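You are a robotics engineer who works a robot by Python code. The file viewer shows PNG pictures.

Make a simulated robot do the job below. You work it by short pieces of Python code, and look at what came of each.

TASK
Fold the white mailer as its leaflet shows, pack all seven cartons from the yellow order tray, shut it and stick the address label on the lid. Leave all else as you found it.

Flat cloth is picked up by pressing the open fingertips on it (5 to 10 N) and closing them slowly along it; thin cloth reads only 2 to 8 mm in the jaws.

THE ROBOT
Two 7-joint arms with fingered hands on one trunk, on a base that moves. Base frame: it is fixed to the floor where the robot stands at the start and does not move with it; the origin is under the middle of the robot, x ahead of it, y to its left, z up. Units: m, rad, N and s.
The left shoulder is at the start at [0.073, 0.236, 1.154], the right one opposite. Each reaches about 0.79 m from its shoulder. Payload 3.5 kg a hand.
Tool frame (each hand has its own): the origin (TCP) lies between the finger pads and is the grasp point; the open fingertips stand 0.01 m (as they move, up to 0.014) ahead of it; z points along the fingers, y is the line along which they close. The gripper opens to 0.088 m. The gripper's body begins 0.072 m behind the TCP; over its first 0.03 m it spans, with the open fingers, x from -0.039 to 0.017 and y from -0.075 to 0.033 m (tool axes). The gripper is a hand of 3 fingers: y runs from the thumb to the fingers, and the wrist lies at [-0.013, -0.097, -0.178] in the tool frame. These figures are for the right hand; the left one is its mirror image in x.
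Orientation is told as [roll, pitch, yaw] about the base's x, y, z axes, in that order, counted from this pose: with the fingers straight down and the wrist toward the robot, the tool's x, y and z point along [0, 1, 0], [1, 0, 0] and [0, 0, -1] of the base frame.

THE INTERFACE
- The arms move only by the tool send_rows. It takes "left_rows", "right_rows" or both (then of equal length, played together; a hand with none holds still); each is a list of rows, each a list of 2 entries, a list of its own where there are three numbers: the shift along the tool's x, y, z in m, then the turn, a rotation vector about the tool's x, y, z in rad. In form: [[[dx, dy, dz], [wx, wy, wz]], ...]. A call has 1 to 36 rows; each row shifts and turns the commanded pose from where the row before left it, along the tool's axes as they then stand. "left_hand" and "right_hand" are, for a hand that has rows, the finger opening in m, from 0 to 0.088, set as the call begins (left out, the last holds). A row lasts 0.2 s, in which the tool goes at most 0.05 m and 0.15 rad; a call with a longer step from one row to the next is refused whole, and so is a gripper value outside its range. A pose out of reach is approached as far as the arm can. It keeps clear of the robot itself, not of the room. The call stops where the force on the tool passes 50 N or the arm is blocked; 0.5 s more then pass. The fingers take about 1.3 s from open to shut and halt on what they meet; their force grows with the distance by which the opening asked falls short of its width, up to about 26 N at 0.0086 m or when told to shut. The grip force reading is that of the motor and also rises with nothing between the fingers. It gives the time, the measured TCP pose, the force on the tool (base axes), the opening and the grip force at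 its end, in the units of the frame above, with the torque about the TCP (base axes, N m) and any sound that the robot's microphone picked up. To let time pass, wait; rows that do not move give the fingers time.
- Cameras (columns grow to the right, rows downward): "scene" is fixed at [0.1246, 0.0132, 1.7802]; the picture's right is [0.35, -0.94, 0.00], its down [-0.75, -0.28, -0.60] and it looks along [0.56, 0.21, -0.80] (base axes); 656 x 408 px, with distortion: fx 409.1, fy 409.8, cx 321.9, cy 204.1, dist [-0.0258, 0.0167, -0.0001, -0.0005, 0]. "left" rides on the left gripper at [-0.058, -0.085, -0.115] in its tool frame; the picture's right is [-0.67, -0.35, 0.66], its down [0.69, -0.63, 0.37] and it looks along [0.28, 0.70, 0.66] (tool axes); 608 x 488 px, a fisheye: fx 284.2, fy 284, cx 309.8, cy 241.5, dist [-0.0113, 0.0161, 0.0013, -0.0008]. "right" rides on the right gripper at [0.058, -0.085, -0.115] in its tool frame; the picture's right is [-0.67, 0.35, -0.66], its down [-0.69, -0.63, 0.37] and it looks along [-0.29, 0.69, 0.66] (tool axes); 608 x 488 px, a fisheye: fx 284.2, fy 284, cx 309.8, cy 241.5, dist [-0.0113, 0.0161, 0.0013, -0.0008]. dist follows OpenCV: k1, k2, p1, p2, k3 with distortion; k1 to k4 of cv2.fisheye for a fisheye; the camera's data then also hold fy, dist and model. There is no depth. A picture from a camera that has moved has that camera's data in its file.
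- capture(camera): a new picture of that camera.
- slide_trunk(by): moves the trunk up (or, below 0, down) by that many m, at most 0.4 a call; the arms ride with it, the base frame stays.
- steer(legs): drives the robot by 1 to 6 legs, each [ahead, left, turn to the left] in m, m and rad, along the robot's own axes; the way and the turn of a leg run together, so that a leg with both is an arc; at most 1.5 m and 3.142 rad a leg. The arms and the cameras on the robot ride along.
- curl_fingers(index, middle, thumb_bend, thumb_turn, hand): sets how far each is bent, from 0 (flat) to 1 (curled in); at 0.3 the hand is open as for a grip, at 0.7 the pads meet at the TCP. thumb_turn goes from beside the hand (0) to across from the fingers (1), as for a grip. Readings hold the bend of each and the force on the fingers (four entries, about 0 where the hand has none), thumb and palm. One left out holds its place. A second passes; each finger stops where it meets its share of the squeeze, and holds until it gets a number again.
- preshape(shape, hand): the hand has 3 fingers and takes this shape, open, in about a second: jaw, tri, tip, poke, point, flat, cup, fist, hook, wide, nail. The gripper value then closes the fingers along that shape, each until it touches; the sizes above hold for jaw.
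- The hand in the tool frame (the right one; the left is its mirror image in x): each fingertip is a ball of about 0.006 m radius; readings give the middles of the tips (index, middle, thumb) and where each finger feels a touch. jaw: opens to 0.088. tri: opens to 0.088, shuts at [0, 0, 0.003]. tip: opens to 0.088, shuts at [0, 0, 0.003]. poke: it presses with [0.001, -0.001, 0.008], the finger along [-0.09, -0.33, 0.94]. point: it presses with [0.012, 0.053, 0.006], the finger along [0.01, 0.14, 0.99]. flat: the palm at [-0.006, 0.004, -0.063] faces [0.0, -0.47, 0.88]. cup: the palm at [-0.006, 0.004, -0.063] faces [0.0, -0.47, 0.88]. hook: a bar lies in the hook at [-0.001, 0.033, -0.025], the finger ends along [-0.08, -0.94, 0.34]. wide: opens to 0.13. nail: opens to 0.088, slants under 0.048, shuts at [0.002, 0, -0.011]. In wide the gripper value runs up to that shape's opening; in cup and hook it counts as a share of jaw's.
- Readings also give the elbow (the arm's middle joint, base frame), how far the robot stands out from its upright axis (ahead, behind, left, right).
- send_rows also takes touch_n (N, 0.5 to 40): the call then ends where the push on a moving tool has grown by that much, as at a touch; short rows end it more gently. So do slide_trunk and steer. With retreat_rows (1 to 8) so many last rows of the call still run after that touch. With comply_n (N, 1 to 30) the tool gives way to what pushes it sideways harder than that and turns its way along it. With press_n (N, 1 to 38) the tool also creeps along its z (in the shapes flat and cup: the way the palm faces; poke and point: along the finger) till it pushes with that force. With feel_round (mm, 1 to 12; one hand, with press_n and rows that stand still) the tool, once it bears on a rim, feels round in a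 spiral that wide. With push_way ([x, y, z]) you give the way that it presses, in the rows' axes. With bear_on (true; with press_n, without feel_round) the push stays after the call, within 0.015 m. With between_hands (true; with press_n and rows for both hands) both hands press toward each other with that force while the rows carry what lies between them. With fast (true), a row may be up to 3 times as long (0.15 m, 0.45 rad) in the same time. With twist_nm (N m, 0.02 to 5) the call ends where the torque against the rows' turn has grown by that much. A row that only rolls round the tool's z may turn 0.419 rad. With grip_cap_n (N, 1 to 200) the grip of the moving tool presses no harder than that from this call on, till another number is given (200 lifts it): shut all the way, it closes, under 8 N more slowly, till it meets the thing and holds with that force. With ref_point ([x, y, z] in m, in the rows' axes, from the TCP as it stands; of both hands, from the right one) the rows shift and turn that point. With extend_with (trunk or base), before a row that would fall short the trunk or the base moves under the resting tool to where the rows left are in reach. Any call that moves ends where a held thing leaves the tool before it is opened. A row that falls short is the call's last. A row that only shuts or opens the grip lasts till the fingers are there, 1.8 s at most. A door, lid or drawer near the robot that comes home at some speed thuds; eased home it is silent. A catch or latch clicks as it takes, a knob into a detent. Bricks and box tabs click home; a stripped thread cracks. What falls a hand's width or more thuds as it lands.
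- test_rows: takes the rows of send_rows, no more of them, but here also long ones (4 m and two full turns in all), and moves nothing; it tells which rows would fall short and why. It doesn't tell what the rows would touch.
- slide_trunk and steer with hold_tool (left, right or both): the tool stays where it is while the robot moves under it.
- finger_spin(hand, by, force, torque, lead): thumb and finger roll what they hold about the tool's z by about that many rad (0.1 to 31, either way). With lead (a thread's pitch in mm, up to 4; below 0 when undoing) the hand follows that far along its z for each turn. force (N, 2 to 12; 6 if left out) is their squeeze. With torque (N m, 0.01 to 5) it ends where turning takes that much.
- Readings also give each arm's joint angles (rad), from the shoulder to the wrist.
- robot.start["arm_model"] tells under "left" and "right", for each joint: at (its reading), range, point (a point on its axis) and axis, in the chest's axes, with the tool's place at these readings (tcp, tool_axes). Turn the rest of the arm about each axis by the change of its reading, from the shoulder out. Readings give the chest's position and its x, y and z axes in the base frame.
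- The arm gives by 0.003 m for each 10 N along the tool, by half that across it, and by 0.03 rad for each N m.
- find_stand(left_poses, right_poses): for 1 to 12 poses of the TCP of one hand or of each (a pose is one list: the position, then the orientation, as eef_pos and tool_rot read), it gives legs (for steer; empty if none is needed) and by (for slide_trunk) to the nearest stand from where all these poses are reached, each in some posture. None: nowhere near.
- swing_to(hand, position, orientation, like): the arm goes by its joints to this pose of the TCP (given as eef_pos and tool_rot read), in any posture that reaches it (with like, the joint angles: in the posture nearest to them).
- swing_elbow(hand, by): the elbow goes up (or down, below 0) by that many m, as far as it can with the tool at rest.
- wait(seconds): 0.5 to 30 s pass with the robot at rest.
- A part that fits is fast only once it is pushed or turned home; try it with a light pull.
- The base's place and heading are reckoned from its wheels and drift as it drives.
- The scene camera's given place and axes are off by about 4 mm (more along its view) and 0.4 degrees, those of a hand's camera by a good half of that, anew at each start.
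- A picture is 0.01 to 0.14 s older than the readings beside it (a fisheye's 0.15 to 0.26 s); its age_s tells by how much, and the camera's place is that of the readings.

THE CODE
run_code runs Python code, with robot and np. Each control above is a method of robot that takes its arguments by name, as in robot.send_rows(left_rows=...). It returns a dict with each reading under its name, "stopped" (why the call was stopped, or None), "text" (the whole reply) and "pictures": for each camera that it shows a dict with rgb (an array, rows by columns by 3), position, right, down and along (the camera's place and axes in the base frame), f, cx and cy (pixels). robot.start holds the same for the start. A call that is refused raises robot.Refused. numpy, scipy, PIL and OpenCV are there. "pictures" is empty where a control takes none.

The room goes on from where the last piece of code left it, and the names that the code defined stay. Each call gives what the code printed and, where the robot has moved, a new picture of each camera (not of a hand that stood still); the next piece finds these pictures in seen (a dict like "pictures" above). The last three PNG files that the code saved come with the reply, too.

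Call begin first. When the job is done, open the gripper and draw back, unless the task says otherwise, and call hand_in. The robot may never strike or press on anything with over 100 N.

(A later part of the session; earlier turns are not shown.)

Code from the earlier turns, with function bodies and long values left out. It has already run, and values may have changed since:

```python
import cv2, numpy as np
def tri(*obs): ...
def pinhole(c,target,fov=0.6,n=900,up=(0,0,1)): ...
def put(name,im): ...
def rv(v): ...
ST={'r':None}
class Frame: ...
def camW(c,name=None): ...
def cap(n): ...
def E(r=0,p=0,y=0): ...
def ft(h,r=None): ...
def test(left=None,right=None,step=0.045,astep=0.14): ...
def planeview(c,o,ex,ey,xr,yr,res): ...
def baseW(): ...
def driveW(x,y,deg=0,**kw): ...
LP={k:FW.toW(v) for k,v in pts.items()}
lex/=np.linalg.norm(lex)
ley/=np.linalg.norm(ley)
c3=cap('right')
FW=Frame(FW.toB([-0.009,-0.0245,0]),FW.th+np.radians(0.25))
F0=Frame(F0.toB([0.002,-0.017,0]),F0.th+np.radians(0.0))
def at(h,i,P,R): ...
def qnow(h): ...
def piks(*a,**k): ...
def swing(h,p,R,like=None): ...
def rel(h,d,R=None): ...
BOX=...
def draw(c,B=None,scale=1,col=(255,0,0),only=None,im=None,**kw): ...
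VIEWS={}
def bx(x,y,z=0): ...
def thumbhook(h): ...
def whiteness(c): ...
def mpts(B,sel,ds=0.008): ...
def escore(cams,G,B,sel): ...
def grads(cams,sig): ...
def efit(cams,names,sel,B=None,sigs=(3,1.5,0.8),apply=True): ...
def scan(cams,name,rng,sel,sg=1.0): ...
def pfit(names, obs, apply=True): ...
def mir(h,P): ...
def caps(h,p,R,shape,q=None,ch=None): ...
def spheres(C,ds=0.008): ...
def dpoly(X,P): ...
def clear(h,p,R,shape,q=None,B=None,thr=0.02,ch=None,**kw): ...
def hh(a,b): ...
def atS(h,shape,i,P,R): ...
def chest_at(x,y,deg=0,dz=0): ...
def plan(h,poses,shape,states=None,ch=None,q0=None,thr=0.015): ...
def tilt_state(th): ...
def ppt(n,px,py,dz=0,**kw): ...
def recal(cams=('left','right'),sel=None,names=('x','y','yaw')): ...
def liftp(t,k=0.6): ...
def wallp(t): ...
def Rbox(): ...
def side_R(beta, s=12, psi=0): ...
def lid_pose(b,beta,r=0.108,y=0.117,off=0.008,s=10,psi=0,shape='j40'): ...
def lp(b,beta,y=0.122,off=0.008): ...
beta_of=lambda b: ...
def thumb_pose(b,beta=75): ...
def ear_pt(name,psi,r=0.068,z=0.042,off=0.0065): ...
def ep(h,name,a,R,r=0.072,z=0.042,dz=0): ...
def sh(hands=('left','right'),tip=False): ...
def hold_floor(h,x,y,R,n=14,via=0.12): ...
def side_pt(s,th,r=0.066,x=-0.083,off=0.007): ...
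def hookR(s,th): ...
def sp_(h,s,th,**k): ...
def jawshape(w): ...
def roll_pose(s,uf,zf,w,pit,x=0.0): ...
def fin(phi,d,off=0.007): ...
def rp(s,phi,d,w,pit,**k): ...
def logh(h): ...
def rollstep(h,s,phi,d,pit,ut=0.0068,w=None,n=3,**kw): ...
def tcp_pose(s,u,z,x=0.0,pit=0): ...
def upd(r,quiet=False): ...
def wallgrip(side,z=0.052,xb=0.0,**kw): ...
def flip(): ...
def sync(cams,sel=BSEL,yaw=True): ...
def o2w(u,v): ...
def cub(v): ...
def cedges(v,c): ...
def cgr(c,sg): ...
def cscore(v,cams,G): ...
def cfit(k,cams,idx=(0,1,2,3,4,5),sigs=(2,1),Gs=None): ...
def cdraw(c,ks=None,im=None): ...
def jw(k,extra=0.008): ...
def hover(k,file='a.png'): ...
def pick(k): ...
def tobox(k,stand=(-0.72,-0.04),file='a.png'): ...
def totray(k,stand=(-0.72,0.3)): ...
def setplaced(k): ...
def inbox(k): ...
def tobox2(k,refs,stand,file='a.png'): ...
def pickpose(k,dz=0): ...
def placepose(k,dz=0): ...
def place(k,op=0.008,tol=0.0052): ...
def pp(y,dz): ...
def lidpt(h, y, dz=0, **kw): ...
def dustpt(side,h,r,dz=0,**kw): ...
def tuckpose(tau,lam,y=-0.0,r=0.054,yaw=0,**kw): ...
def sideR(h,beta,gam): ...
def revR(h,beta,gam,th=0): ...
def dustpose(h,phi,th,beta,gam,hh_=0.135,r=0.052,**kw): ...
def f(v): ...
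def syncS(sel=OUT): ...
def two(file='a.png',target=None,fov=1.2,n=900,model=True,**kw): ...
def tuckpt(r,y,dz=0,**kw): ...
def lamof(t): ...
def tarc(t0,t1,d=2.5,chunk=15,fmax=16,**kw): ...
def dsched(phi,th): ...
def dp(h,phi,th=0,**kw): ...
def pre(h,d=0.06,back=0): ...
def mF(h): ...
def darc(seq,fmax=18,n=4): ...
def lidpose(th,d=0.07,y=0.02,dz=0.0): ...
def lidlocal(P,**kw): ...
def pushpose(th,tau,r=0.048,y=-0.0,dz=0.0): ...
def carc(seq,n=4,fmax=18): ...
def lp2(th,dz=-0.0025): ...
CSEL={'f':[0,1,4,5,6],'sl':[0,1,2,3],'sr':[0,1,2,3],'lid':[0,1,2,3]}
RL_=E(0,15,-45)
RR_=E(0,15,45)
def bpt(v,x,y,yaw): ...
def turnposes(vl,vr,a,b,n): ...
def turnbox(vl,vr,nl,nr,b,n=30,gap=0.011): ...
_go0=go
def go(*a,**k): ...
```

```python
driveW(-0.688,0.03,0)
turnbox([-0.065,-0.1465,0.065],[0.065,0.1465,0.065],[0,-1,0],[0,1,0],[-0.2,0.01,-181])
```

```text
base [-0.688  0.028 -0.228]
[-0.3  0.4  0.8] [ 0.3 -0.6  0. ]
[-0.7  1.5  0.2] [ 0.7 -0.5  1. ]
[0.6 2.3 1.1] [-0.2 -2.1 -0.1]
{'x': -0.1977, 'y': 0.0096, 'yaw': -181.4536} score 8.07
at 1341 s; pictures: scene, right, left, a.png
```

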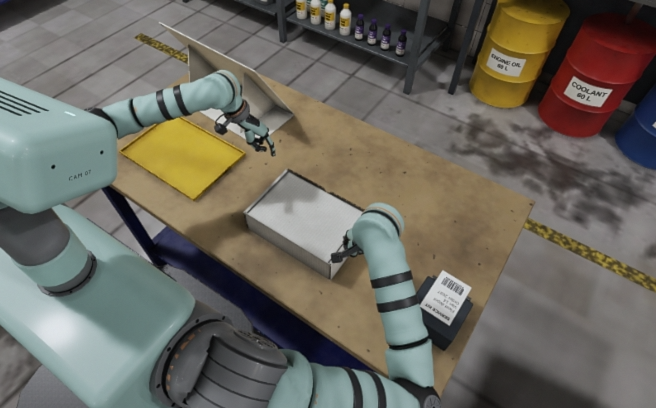

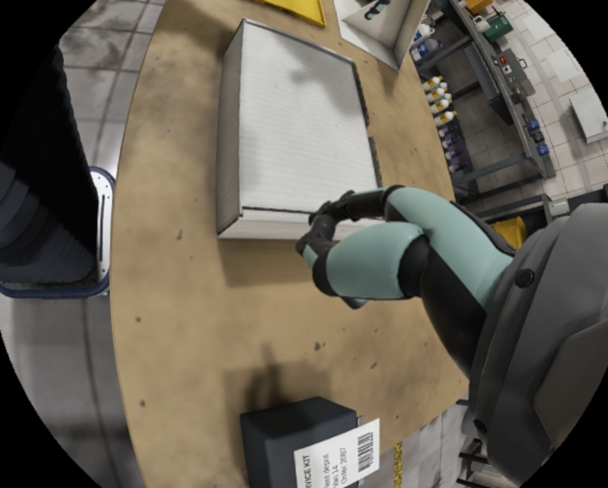

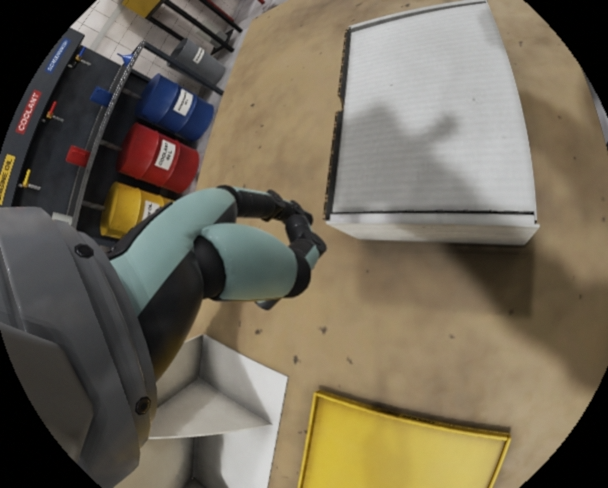

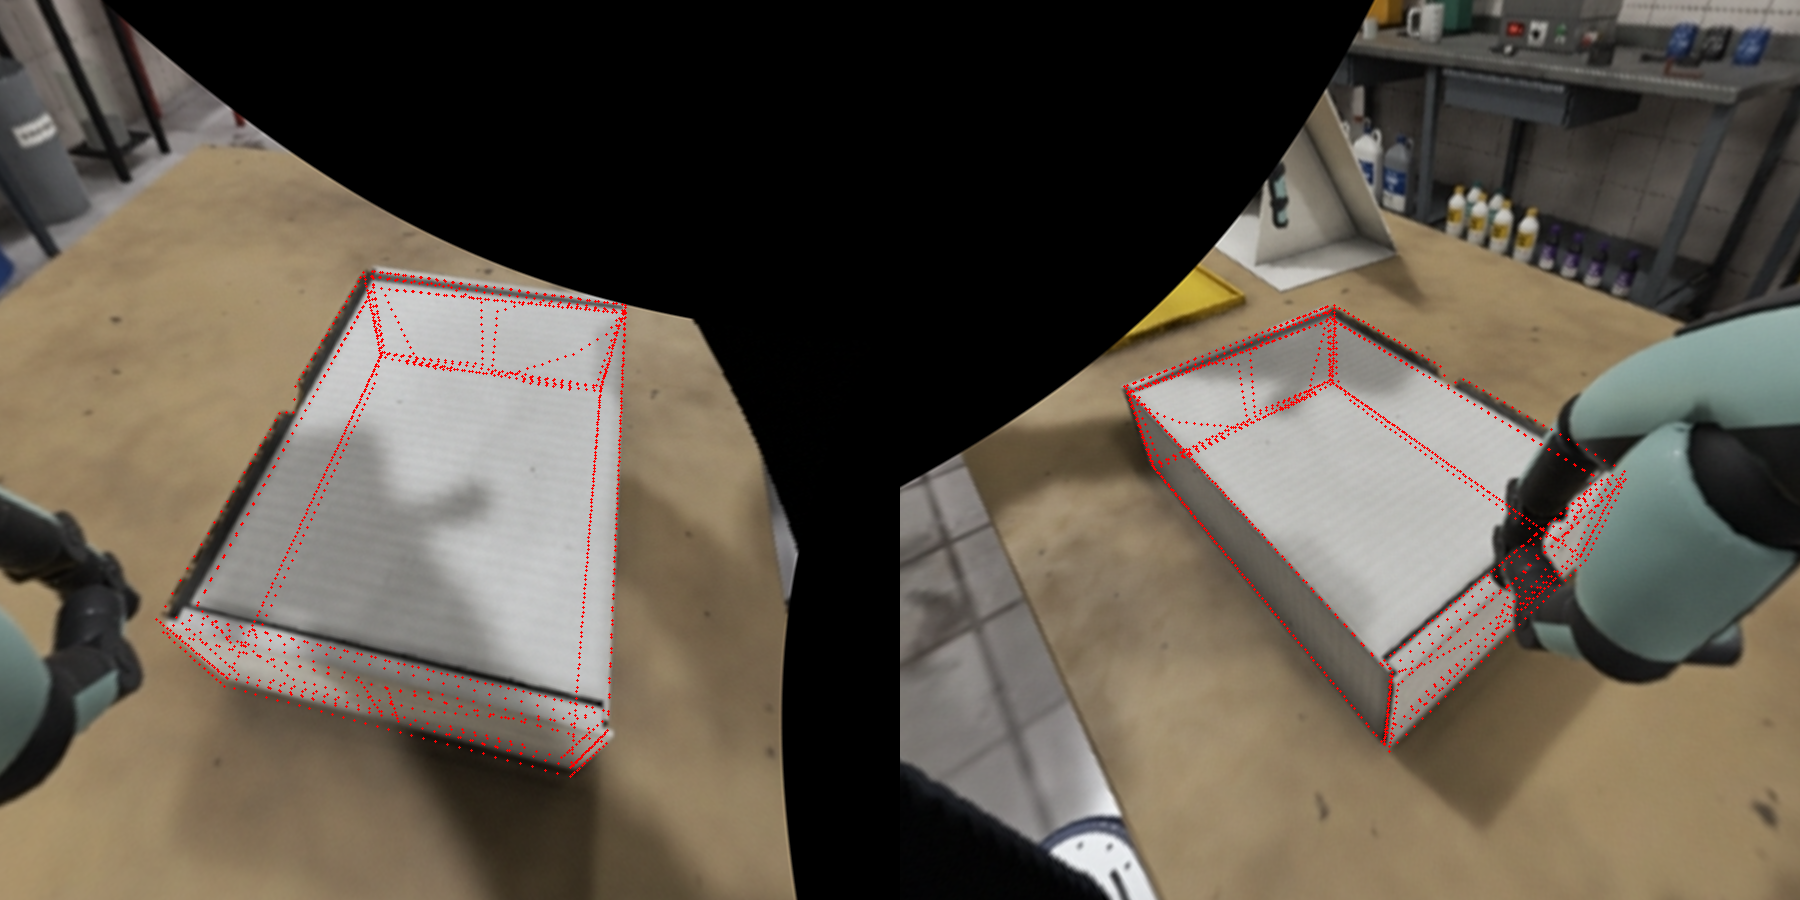

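```python
turnbox([0.099,-0.105,0.065],[0.099,0.105,0.065],[1,0,0],[1,0,0],[0.005,-0.005,-181.5],n=30)
# compare with the blank's first place, in the start picture
c0=camW(robot.start['pictures']['scene']); put('b.png',np.hstack([draw(pinhole(c0,bx(0,0,0),0.7,800),only=['floor']),draw(pinhole(cap('scene'),bx(0,0,0),0.7,800),only=['floor'])]))
```

```text
[-1.1 -0.3 -0.2] [-2.1 -0.2  0.6]
[-0.1 -0.4  0.7] [-0.1 -0.5  0.1]
[1.3 0.3 0.1] [-0.2 -0.7 -0.8]
{'x': 0.0073, 'y': -0.0015, 'yaw': -180.8715} score 6.54
at 1356 s; pictures: scene, right, left, a.png, b.png
```

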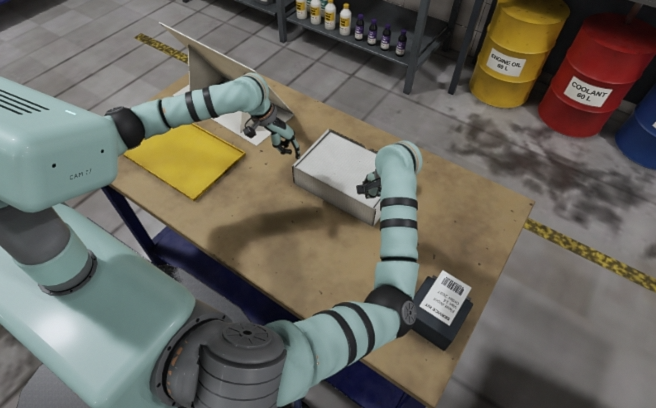

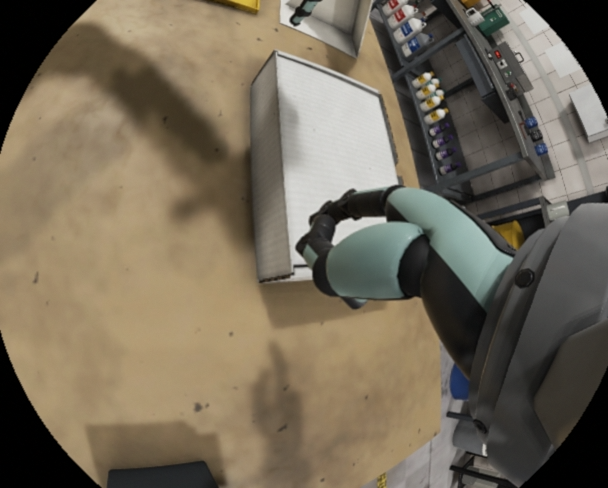

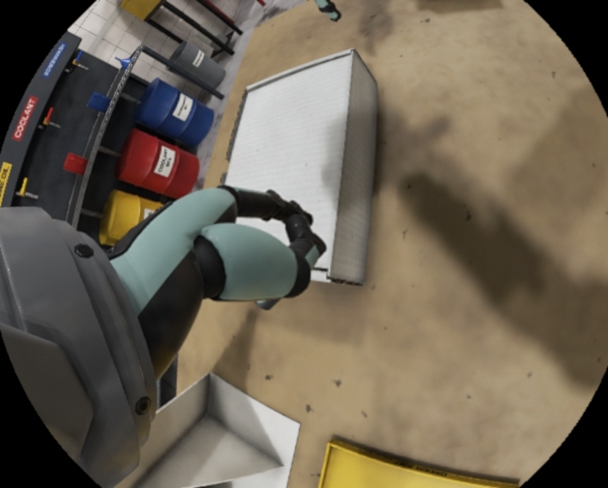

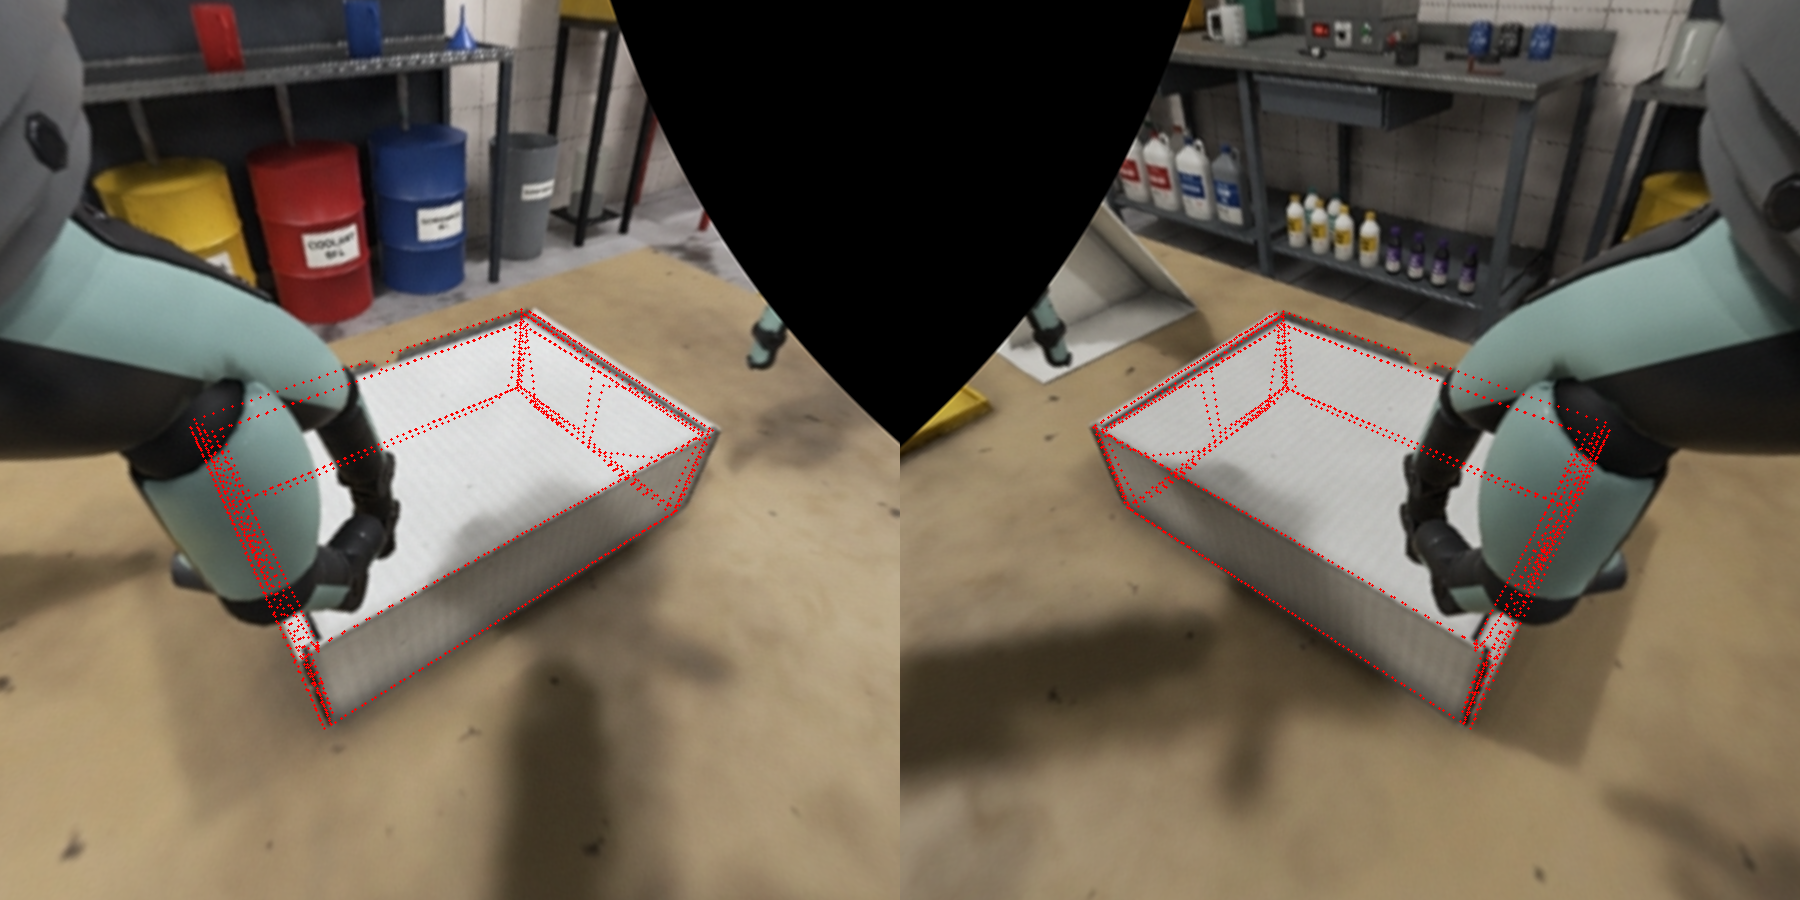

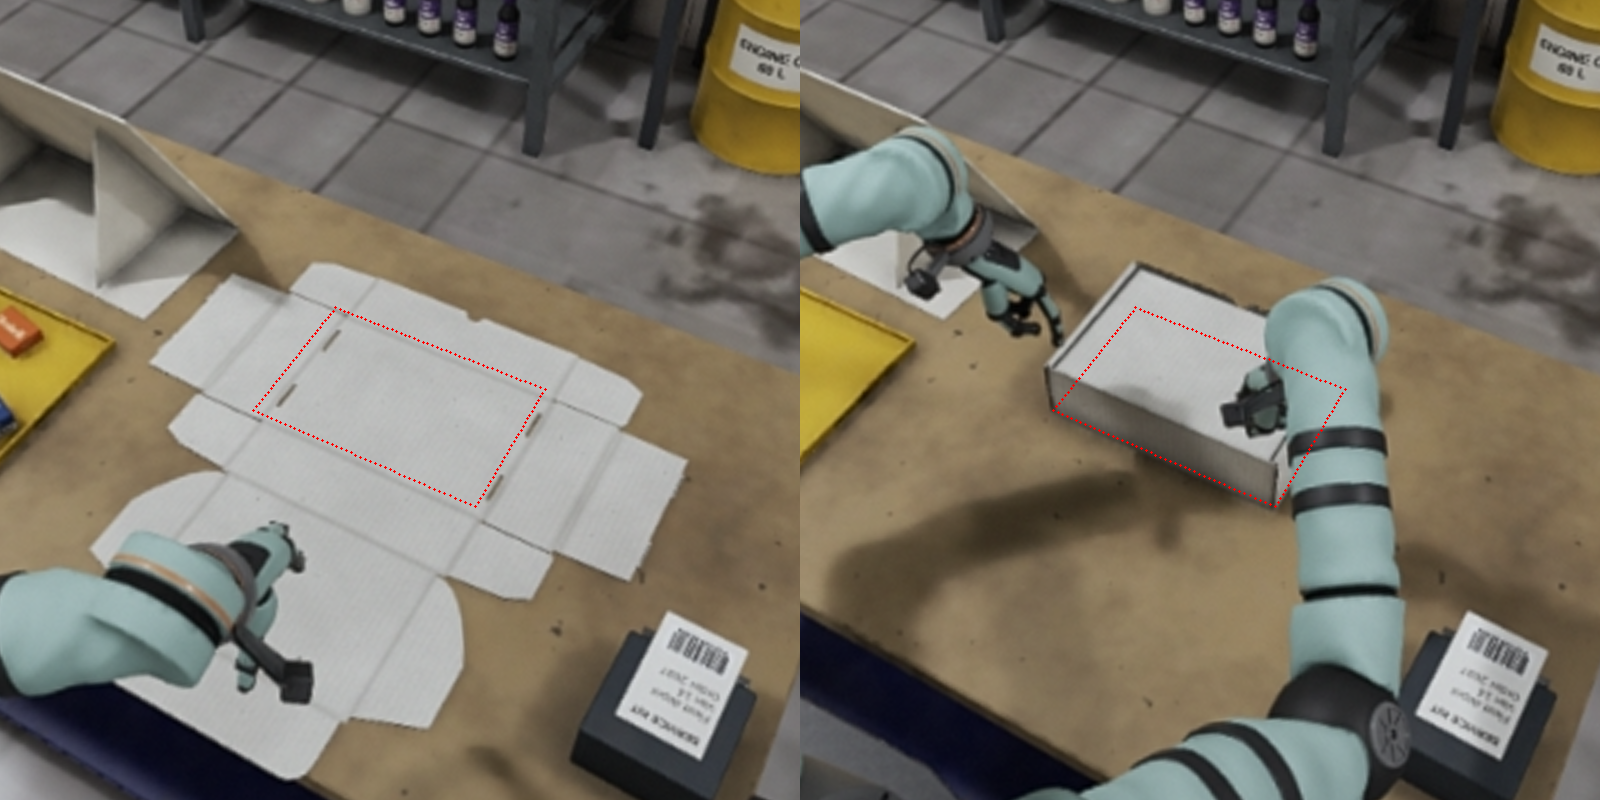

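```python
go(left=[(np.array([-0.27,0.23,0.21]),E(0,0,-10))],right=[(np.array([-0.27,-0.17,0.21]),E(0,0,10))],quiet=True)
driveW(-0.84,0.0,0)
for h in ('left','right'): upd(robot.preshape(shape='jaw',hand=h))
flip()
F0t=Frame([0.882,0.2057,0.82],2.8922926535897933)
pb=F0t.toW(F0.toB([BOX['x'],BOX['y'],0])); dth=(F0t.th-F0.th+np.pi)%(2*np.pi)-np.pi
FW.o=FW.toB(F0.toW(F0t.o)); FW.th=(FW.th+dth)%(2*np.pi); F0=F0t
BOX.update(x=pb[0],y=pb[1],yaw=(BOX['yaw']-np.degrees(dth)+180)%360-180); print(BOX['x'],BOX['y'],BOX['yaw'],baseW(),ST['r']['stands out'])
driveW(0.84,0.68,180)
driveW(0.78,0.82,-90)
driveW(0.5,0.92,-90)
```

```text
base [-0.844 -0.002 -0.113]
-0.010165614906066983 -0.015685383175563523 1.0847000000000264 (np.float64(0.8408419148009444), np.float64(0.014151977980320678), np.float64(-178.157014194947)) [0.48, 0.253, 0.553, 0.498]
base [  0.838   0.687 179.895]
base [  0.778   0.822 -87.4  ]
base [  0.498   0.926 -90.265]
at 1375 s; pictures: scene, right, left
```

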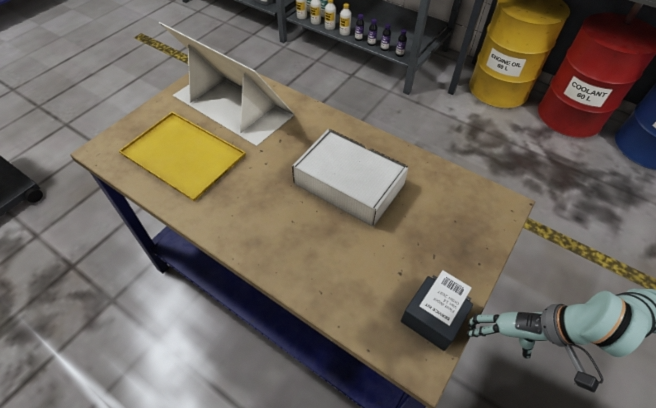

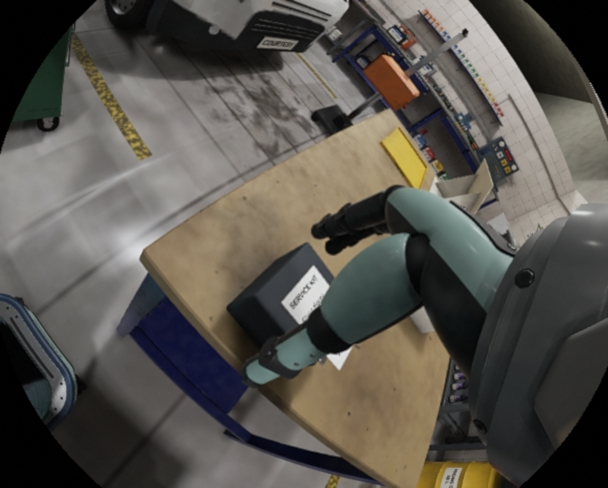

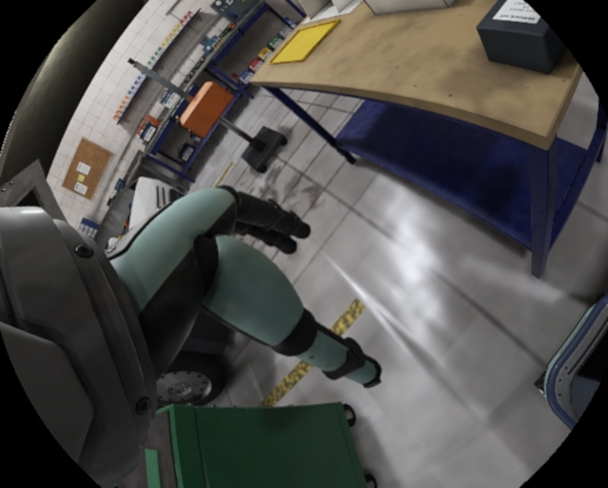

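```python
upd(robot.swing_elbow(hand='left',by=-0.12)); print(ST['r']['stands out'],qnow('left'))
driveW(0.13,0.88,-90)
b=baseW()
go(left=[(np.array([0.3,0.46,0.15]),E(0,0,-110))],right=[(np.array([0.0,0.44,0.11]),E(0,0,-50))],hold=4,quiet=True)
two('a.png',target=[0.19,0.37,0.06],fov=0.8,model=False)
```

```text
[0.48, 0.261, 0.493, 0.499] [ 0.45   0.717 -0.307  2.307  1.33  -2.115  1.382]
base [  0.131   0.88  -90.036]
at 1388 s; pictures: scene, right, left, a.png
```

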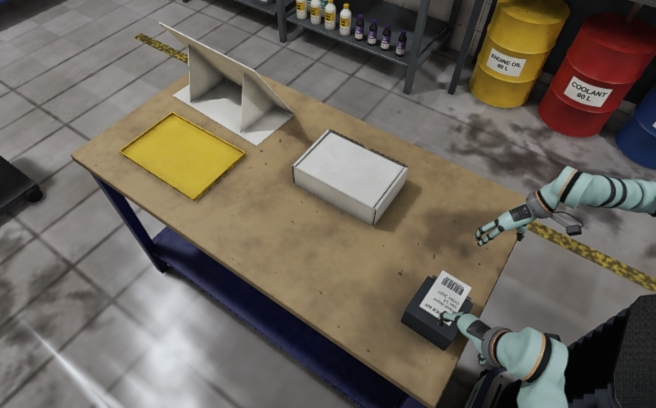

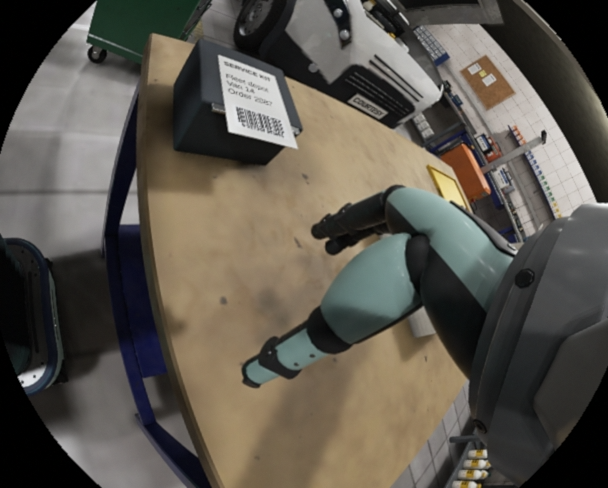

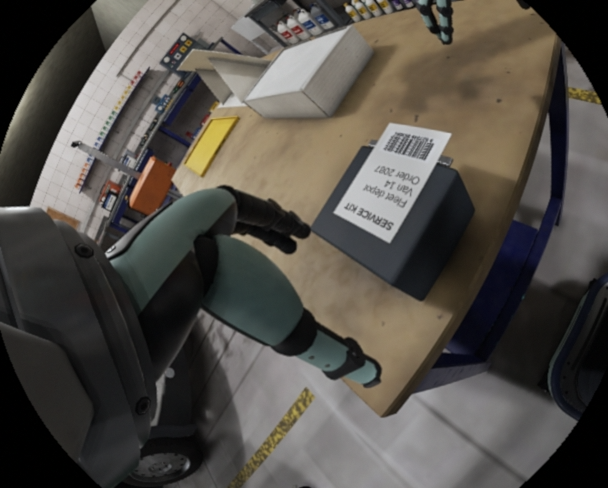

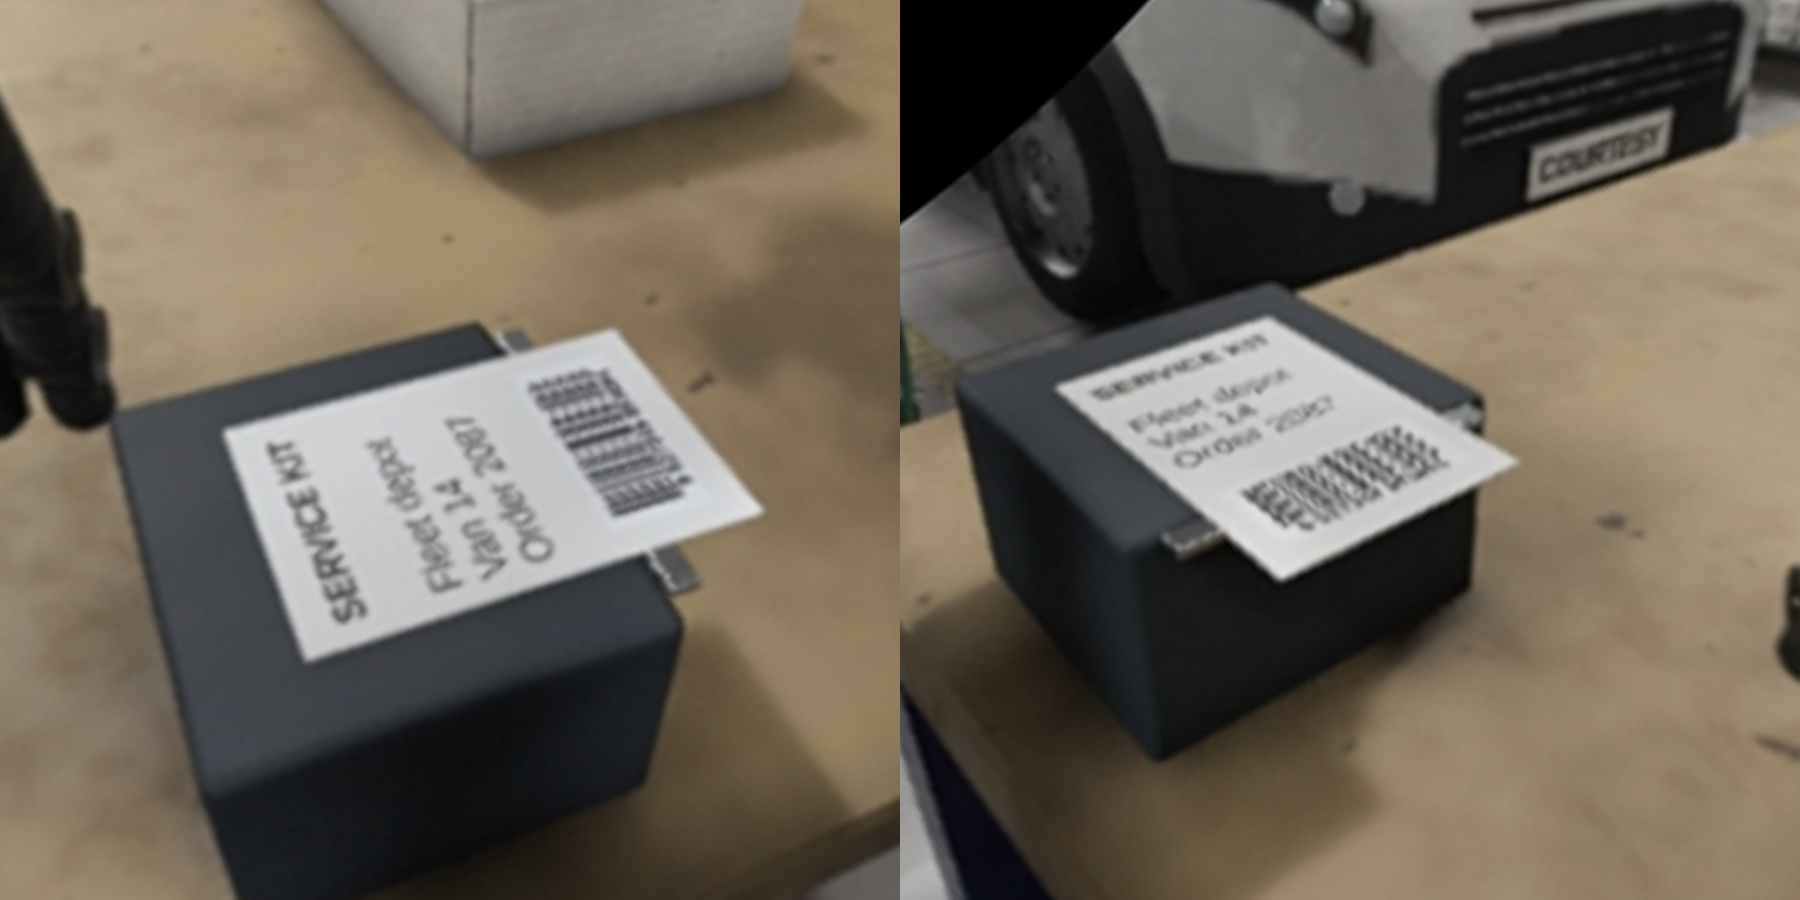

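```python
vl,vr=VIEWS['left'],VIEWS['right']
LAB={}
for k,a,b in (('farL',(306,662),(156,385)),('farR',(223,431),(371,317)),('nearR',(614,329),(620,463)),('nearL',(764,511),(382,581)),('barL_front',(700,586),(280,550)),('barR_front',(519,329),(580,416)),('dispL_top',(683,630),(222,550)),('dispL_bot',(643,783),(260,762))):
    X,e=tri((vl,a),(vr,b)); LAB[k]=X; print(k,X.round(4),e)
print(np.linalg.norm(LAB['farL']-LAB['nearL']),np.linalg.norm(LAB['farR']-LAB['nearR']),np.linalg.norm(LAB['farL']-LAB['farR']),np.linalg.norm(LAB['nearL']-LAB['nearR']))
# orientations for an end pinch
def labR(h,up,pitch,yaw):
    # hand points along +X (yaw), pitched down; up='thumb' -> thumb on top
    z=np.array([1,0,0.]); y=np.array([0,0,-1.]) if up=='thumb' else np.array([0,0,1.])
    return rv([0,0,np.radians(yaw)])@rv([0,np.radians(pitch),0])@np.array([np.cross(y,z),y,z]).T
P=(LAB['nearL']+LAB['nearR'])/2+[0.012,0,0]
for h,base in (('left',(-0.56,0.15)),('right',(-0.56,0.55))):
  ch=chest_at(*base,0)
  for up,pit,yw in (('thumb',0,0),('thumb',0,-35 if h=='left' else 35),('fingers',30,0)):
    print(h,up,pit,yw); piks(h,P,labR(h,up,pit,yw),ch=ch)
```

```text
farL [0.2505 0.4309 0.0774] [4.6, 3.4]
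farR [0.2477 0.3549 0.0771] [2.2, 1.8]
nearR [0.1347 0.3605 0.0783] [0.9, 1.0]
nearL [0.1369 0.4354 0.0779] [1.7, 1.8]
barL_front [0.1622 0.4462 0.0762] [6.1, 6.0]
barR_front [0.1592 0.3491 0.0773] [0.4, 0.4]
dispL_top [0.1721 0.4552 0.0754] [3.8, 3.6]
dispL_bot [0.1711 0.4537 0.0045] [4.2, 4.2]
0.1136624796526142 0.11317728628747847 0.07603185229089171 0.07489608664174627
left thumb 0 0
   [ 1.06  0.58 -1.38  0.87  0.47 -0.53 -1.65] margin 0.83 elbow [-0.26  0.48  0.31]
   [ 1.23 -0.25  1.81  0.87 -0.18 -0.55  2.06] margin 0.15 elbow [-0.27  0.29  0.3 ]
   [ 0.86 -0.16  0.84  0.86  2.79  0.66 -0.66] margin 0.07 elbow [-0.3   0.33  0.24]
left thumb 0 -35
   [ 1.04  0.17  1.22  0.37  0.48 -1.03  1.92] margin 0.34 elbow [-0.26  0.42  0.29]
   [ 1.06  0.52 -1.33  0.37 -0.6   0.61 -1.58] margin 0.34 elbow [-0.26  0.47  0.31]
   [ 1.21  0.49 -2.19  0.37 -2.32 -0.63  1.56] margin 0.33 elbow [-0.25  0.46  0.32]
   [ 0.98  0.47 -0.78  0.37 -1.27  0.69 -1.47] margin 0.33 elbow [-0.26  0.46  0.3 ]
   [ 0.96  0.25  0.52  0.36  1.05 -0.96  2.05] margin 0.33 elbow [-0.27  0.43  0.28]
   [ 0.93  0.36 -0.09  0.36  1.57 -0.84  2.09] margin 0.33 elbow [-0.27  0.45  0.28]
left fingers 30 0
   [ 0.98 -0.03  1.61  0.4   1.76 -0.89 -2.56] margin 0.36 elbow [-0.28  0.37  0.25]
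   [ 0.8   0.09  0.38  0.39 -0.43  0.67 -0.05] margin 0.35 elbow [-0.3   0.4   0.23]
   [ 0.79  0.18 -0.08  0.39  0.17  0.68 -0.22] margin 0.35 elbow [-0.3   0.41  0.23]
right thumb 0 0
   [ 1.08  0.37 -1.31  0.78  0.45 -0.68 -1.61] margin 0.74 elbow [-0.25  0.28  0.3 ]
   [ 0.84 -0.18  0.45  0.77  2.56  0.62 -0.06] margin 0.22 elbow [-0.31  0.39  0.23]
   [ 1.34 -0.34  2.02  0.78 -0.44 -0.29  2.05] margin 0.06 elbow [-0.28  0.45  0.32]
   [ 1.31  0.35 -1.95  0.78 -2.82  0.57  1.69] margin 0.04 elbow [-0.23  0.3   0.35]
right thumb 0 35
   [ 1.15  0.47 -1.57  0.59 -0.46  0.3  -1.31] margin 0.55 elbow [-0.25  0.25  0.32]
   [ 1.01  0.43 -1.05  0.58 -1.33  0.43 -0.99] margin 0.55 elbow [-0.26  0.25  0.29]
   [ 0.95  0.38 -0.75  0.58  1.74 -0.53  2.44] margin 0.55 elbow [-0.27  0.26  0.28]
   [ 1.31  0.42 -2.2   0.58 -2.2  -0.35  1.33] margin 0.37 elbow [-0.23  0.28  0.35]
   [ 1.05 -0.08  1.2   0.59  0.37 -0.99  2.02] margin 0.32 elbow [-0.27  0.36  0.28]
right fingers 30 0
   [ 0.93  0.06 -0.51  0.19  0.74  0.84 -0.51] margin 0.16 elbow [-0.28  0.35  0.26]
   [ 0.92 -0.02  0.38  0.19 -0.23  0.79 -0.38] margin 0.16 elbow [-0.28  0.35  0.26]
   [ 1.03 -0.08  1.79  0.2   1.87 -0.9  -2.94] margin 0.07 elbow [-0.28  0.35  0.26]
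at 1388 s; pictures: none, as the robot has not moved
```

```python
go(left=[(np.array([0.33,0.47,0.2]),E(0,0,-100))],right=[(np.array([-0.07,0.47,0.2]),E(0,0,-80))],quiet=True); print(ST['r']['stands out'])
driveW(-0.72,0.88,-90)
driveW(-0.76,0.78,0)
driveW(-0.72,0.15,0)
upd(robot.wait(seconds=0.5))
cl=cap('left'); cr=cap('right'); cs=cap('scene')
efit([cs],['x','y','yaw'],CSEL)
two('a.png',target=bx(0,0.1,0.06),fov=1.3)
```

```text
[0.477, 0.262, 0.492, 0.495]
base [ -0.729   0.878 -90.437]
base [-0.761  0.781  1.924]
base [-0.716  0.13  -0.024]
{'x': -0.0093, 'y': -0.0149, 'yaw': 0.8678} score 3.52
at 1412 s; pictures: scene, right, left, a.png
```

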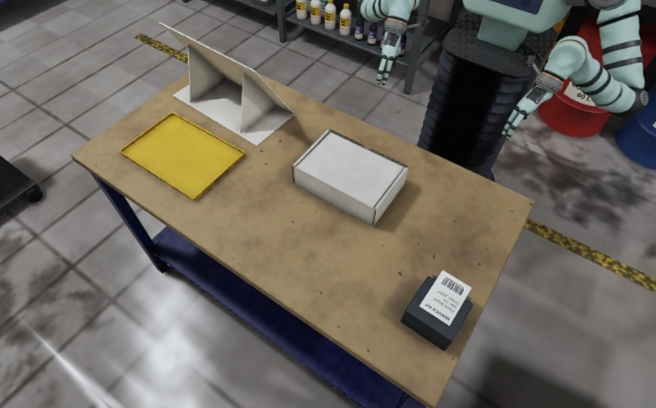

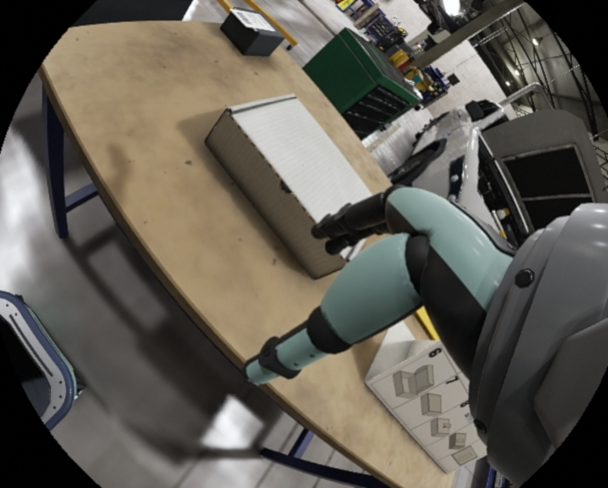

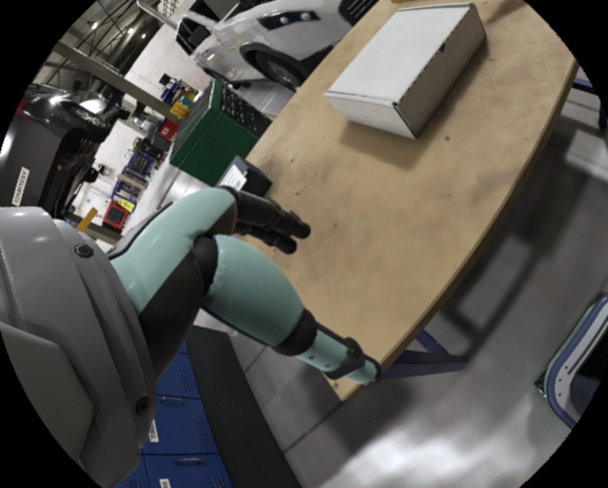

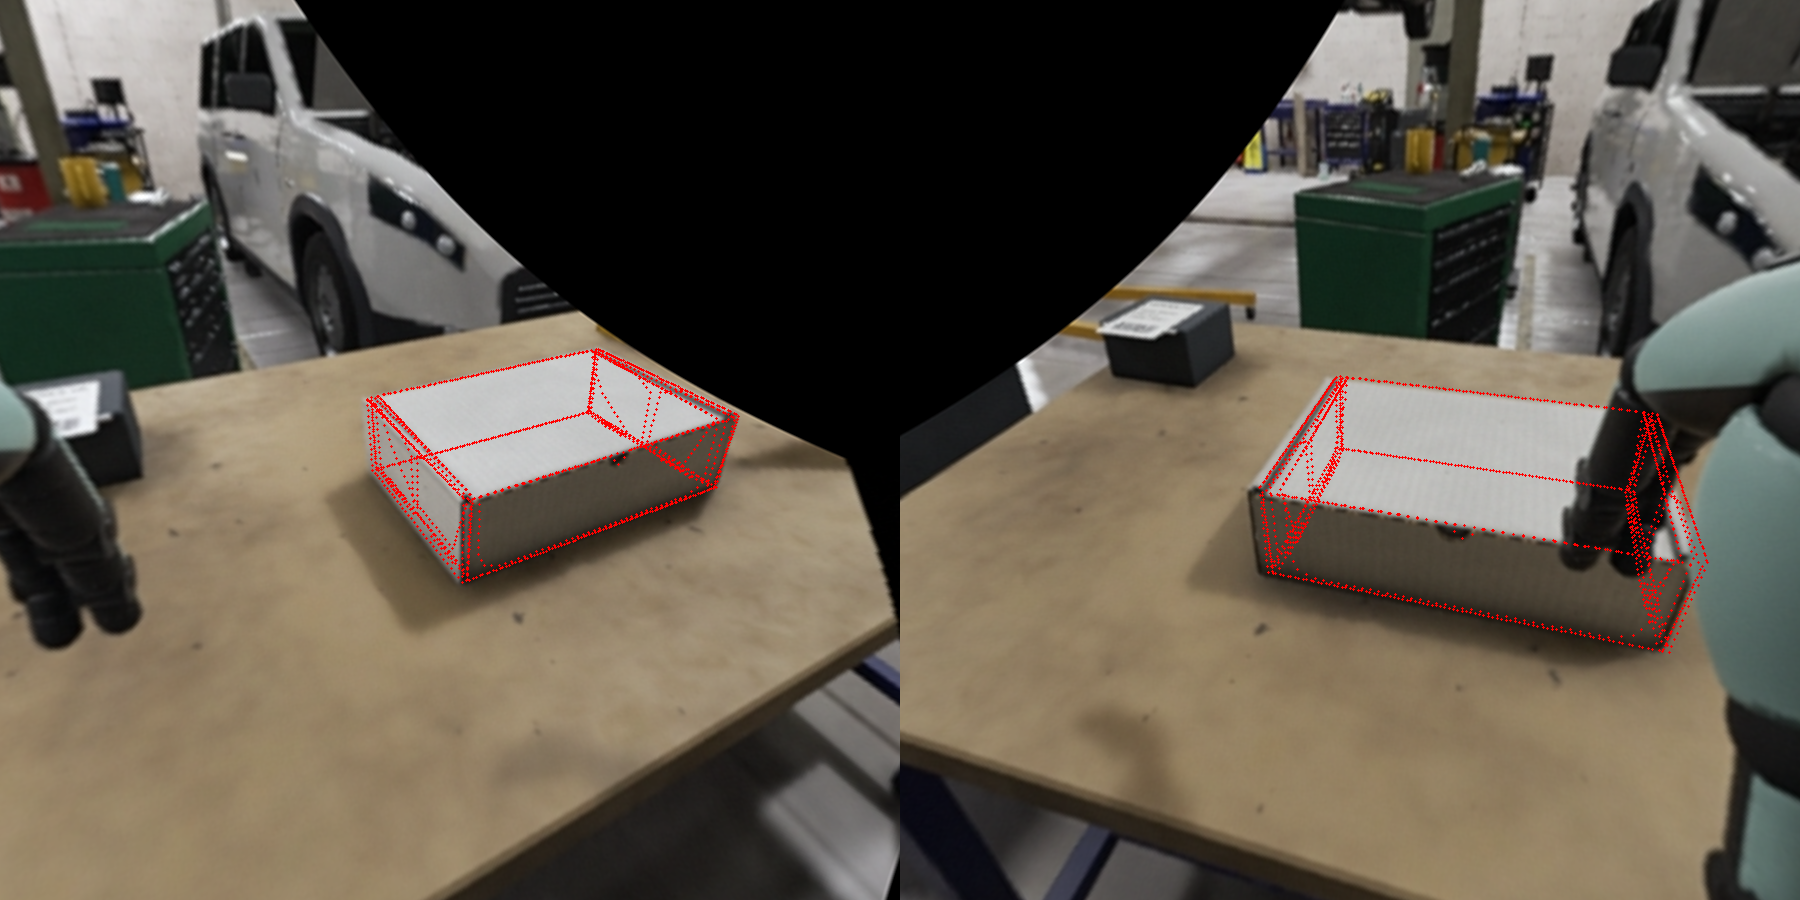

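```python
sync([cl,cr],CSEL); print(baseW())
im=planeview(c3,LP['bl'],lex,ley,(0.25,0.42),(0.025,0.115),0.0001)
put('a.png',im); print(im.shape)
```

```text
{'x': -0.0099, 'y': -0.0098, 'yaw': 1.5992} score 6.29
(np.float64(-0.7135365883270146), np.float64(0.1341162705248514), np.float64(-0.7558356887740241))
(900, 1700, 3)
at 1412 s; pictures: a.png
```

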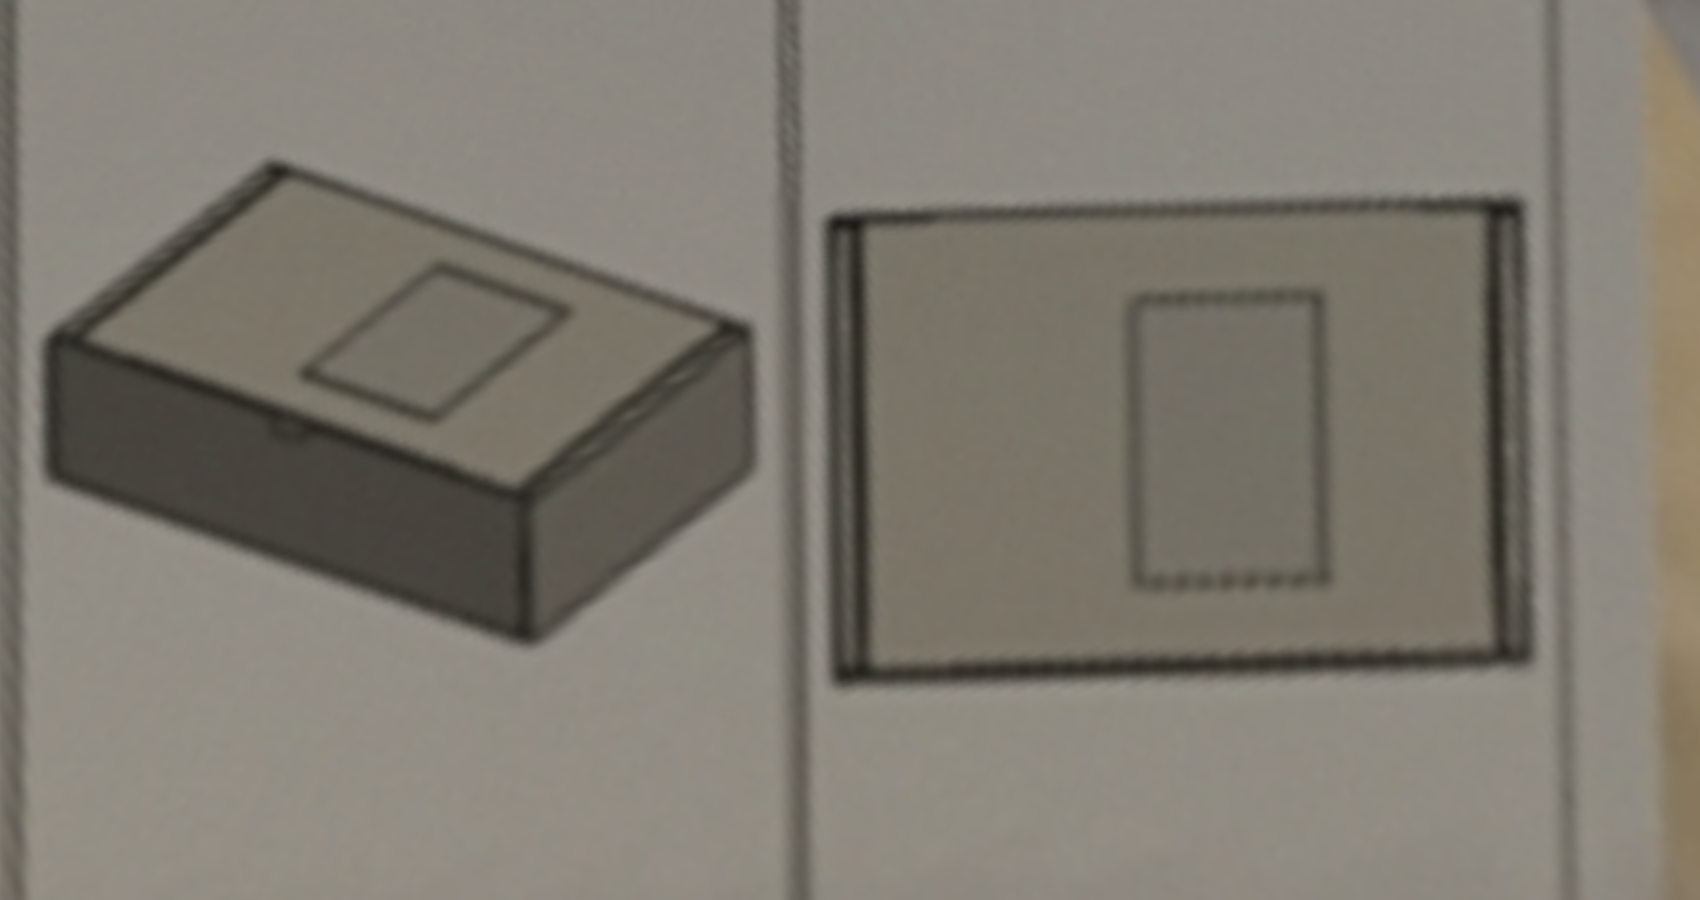

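```python
go(left=[(np.array([-0.24,0.36,0.27]),E(0,0,-30))],right=[(np.array([-0.3,-0.1,0.21]),E(0,0,15))],left_hand=0.03,quiet=True)
driveW(-0.57,0.15,0)
RLAB=labR('left','thumb',0,-1.3)
pT=np.array([0.02,0.40,0.25]); piks('left',pT,RLAB)
test(left=[(np.array([-0.08,0.38,0.27]),E(0,0,-80)),(np.array([-0.03,0.39,0.26]),revR('left',15,20)),(pT,RLAB),(np.array([0.143,0.398,0.078]),RLAB)])
```

```text
base [-0.565  0.149 -0.297]
   [ 0.92  1.1  -0.99  1.94  0.81 -1.25 -1.58] margin 0.58 elbow [-0.34  0.61  0.37]
   [ 0.51 -0.09  0.25  1.91  2.59  1.69 -0.67] margin 0.27 elbow [-0.38  0.35  0.17]
every row is in reach
at 1420 s; pictures: scene, right, left
```

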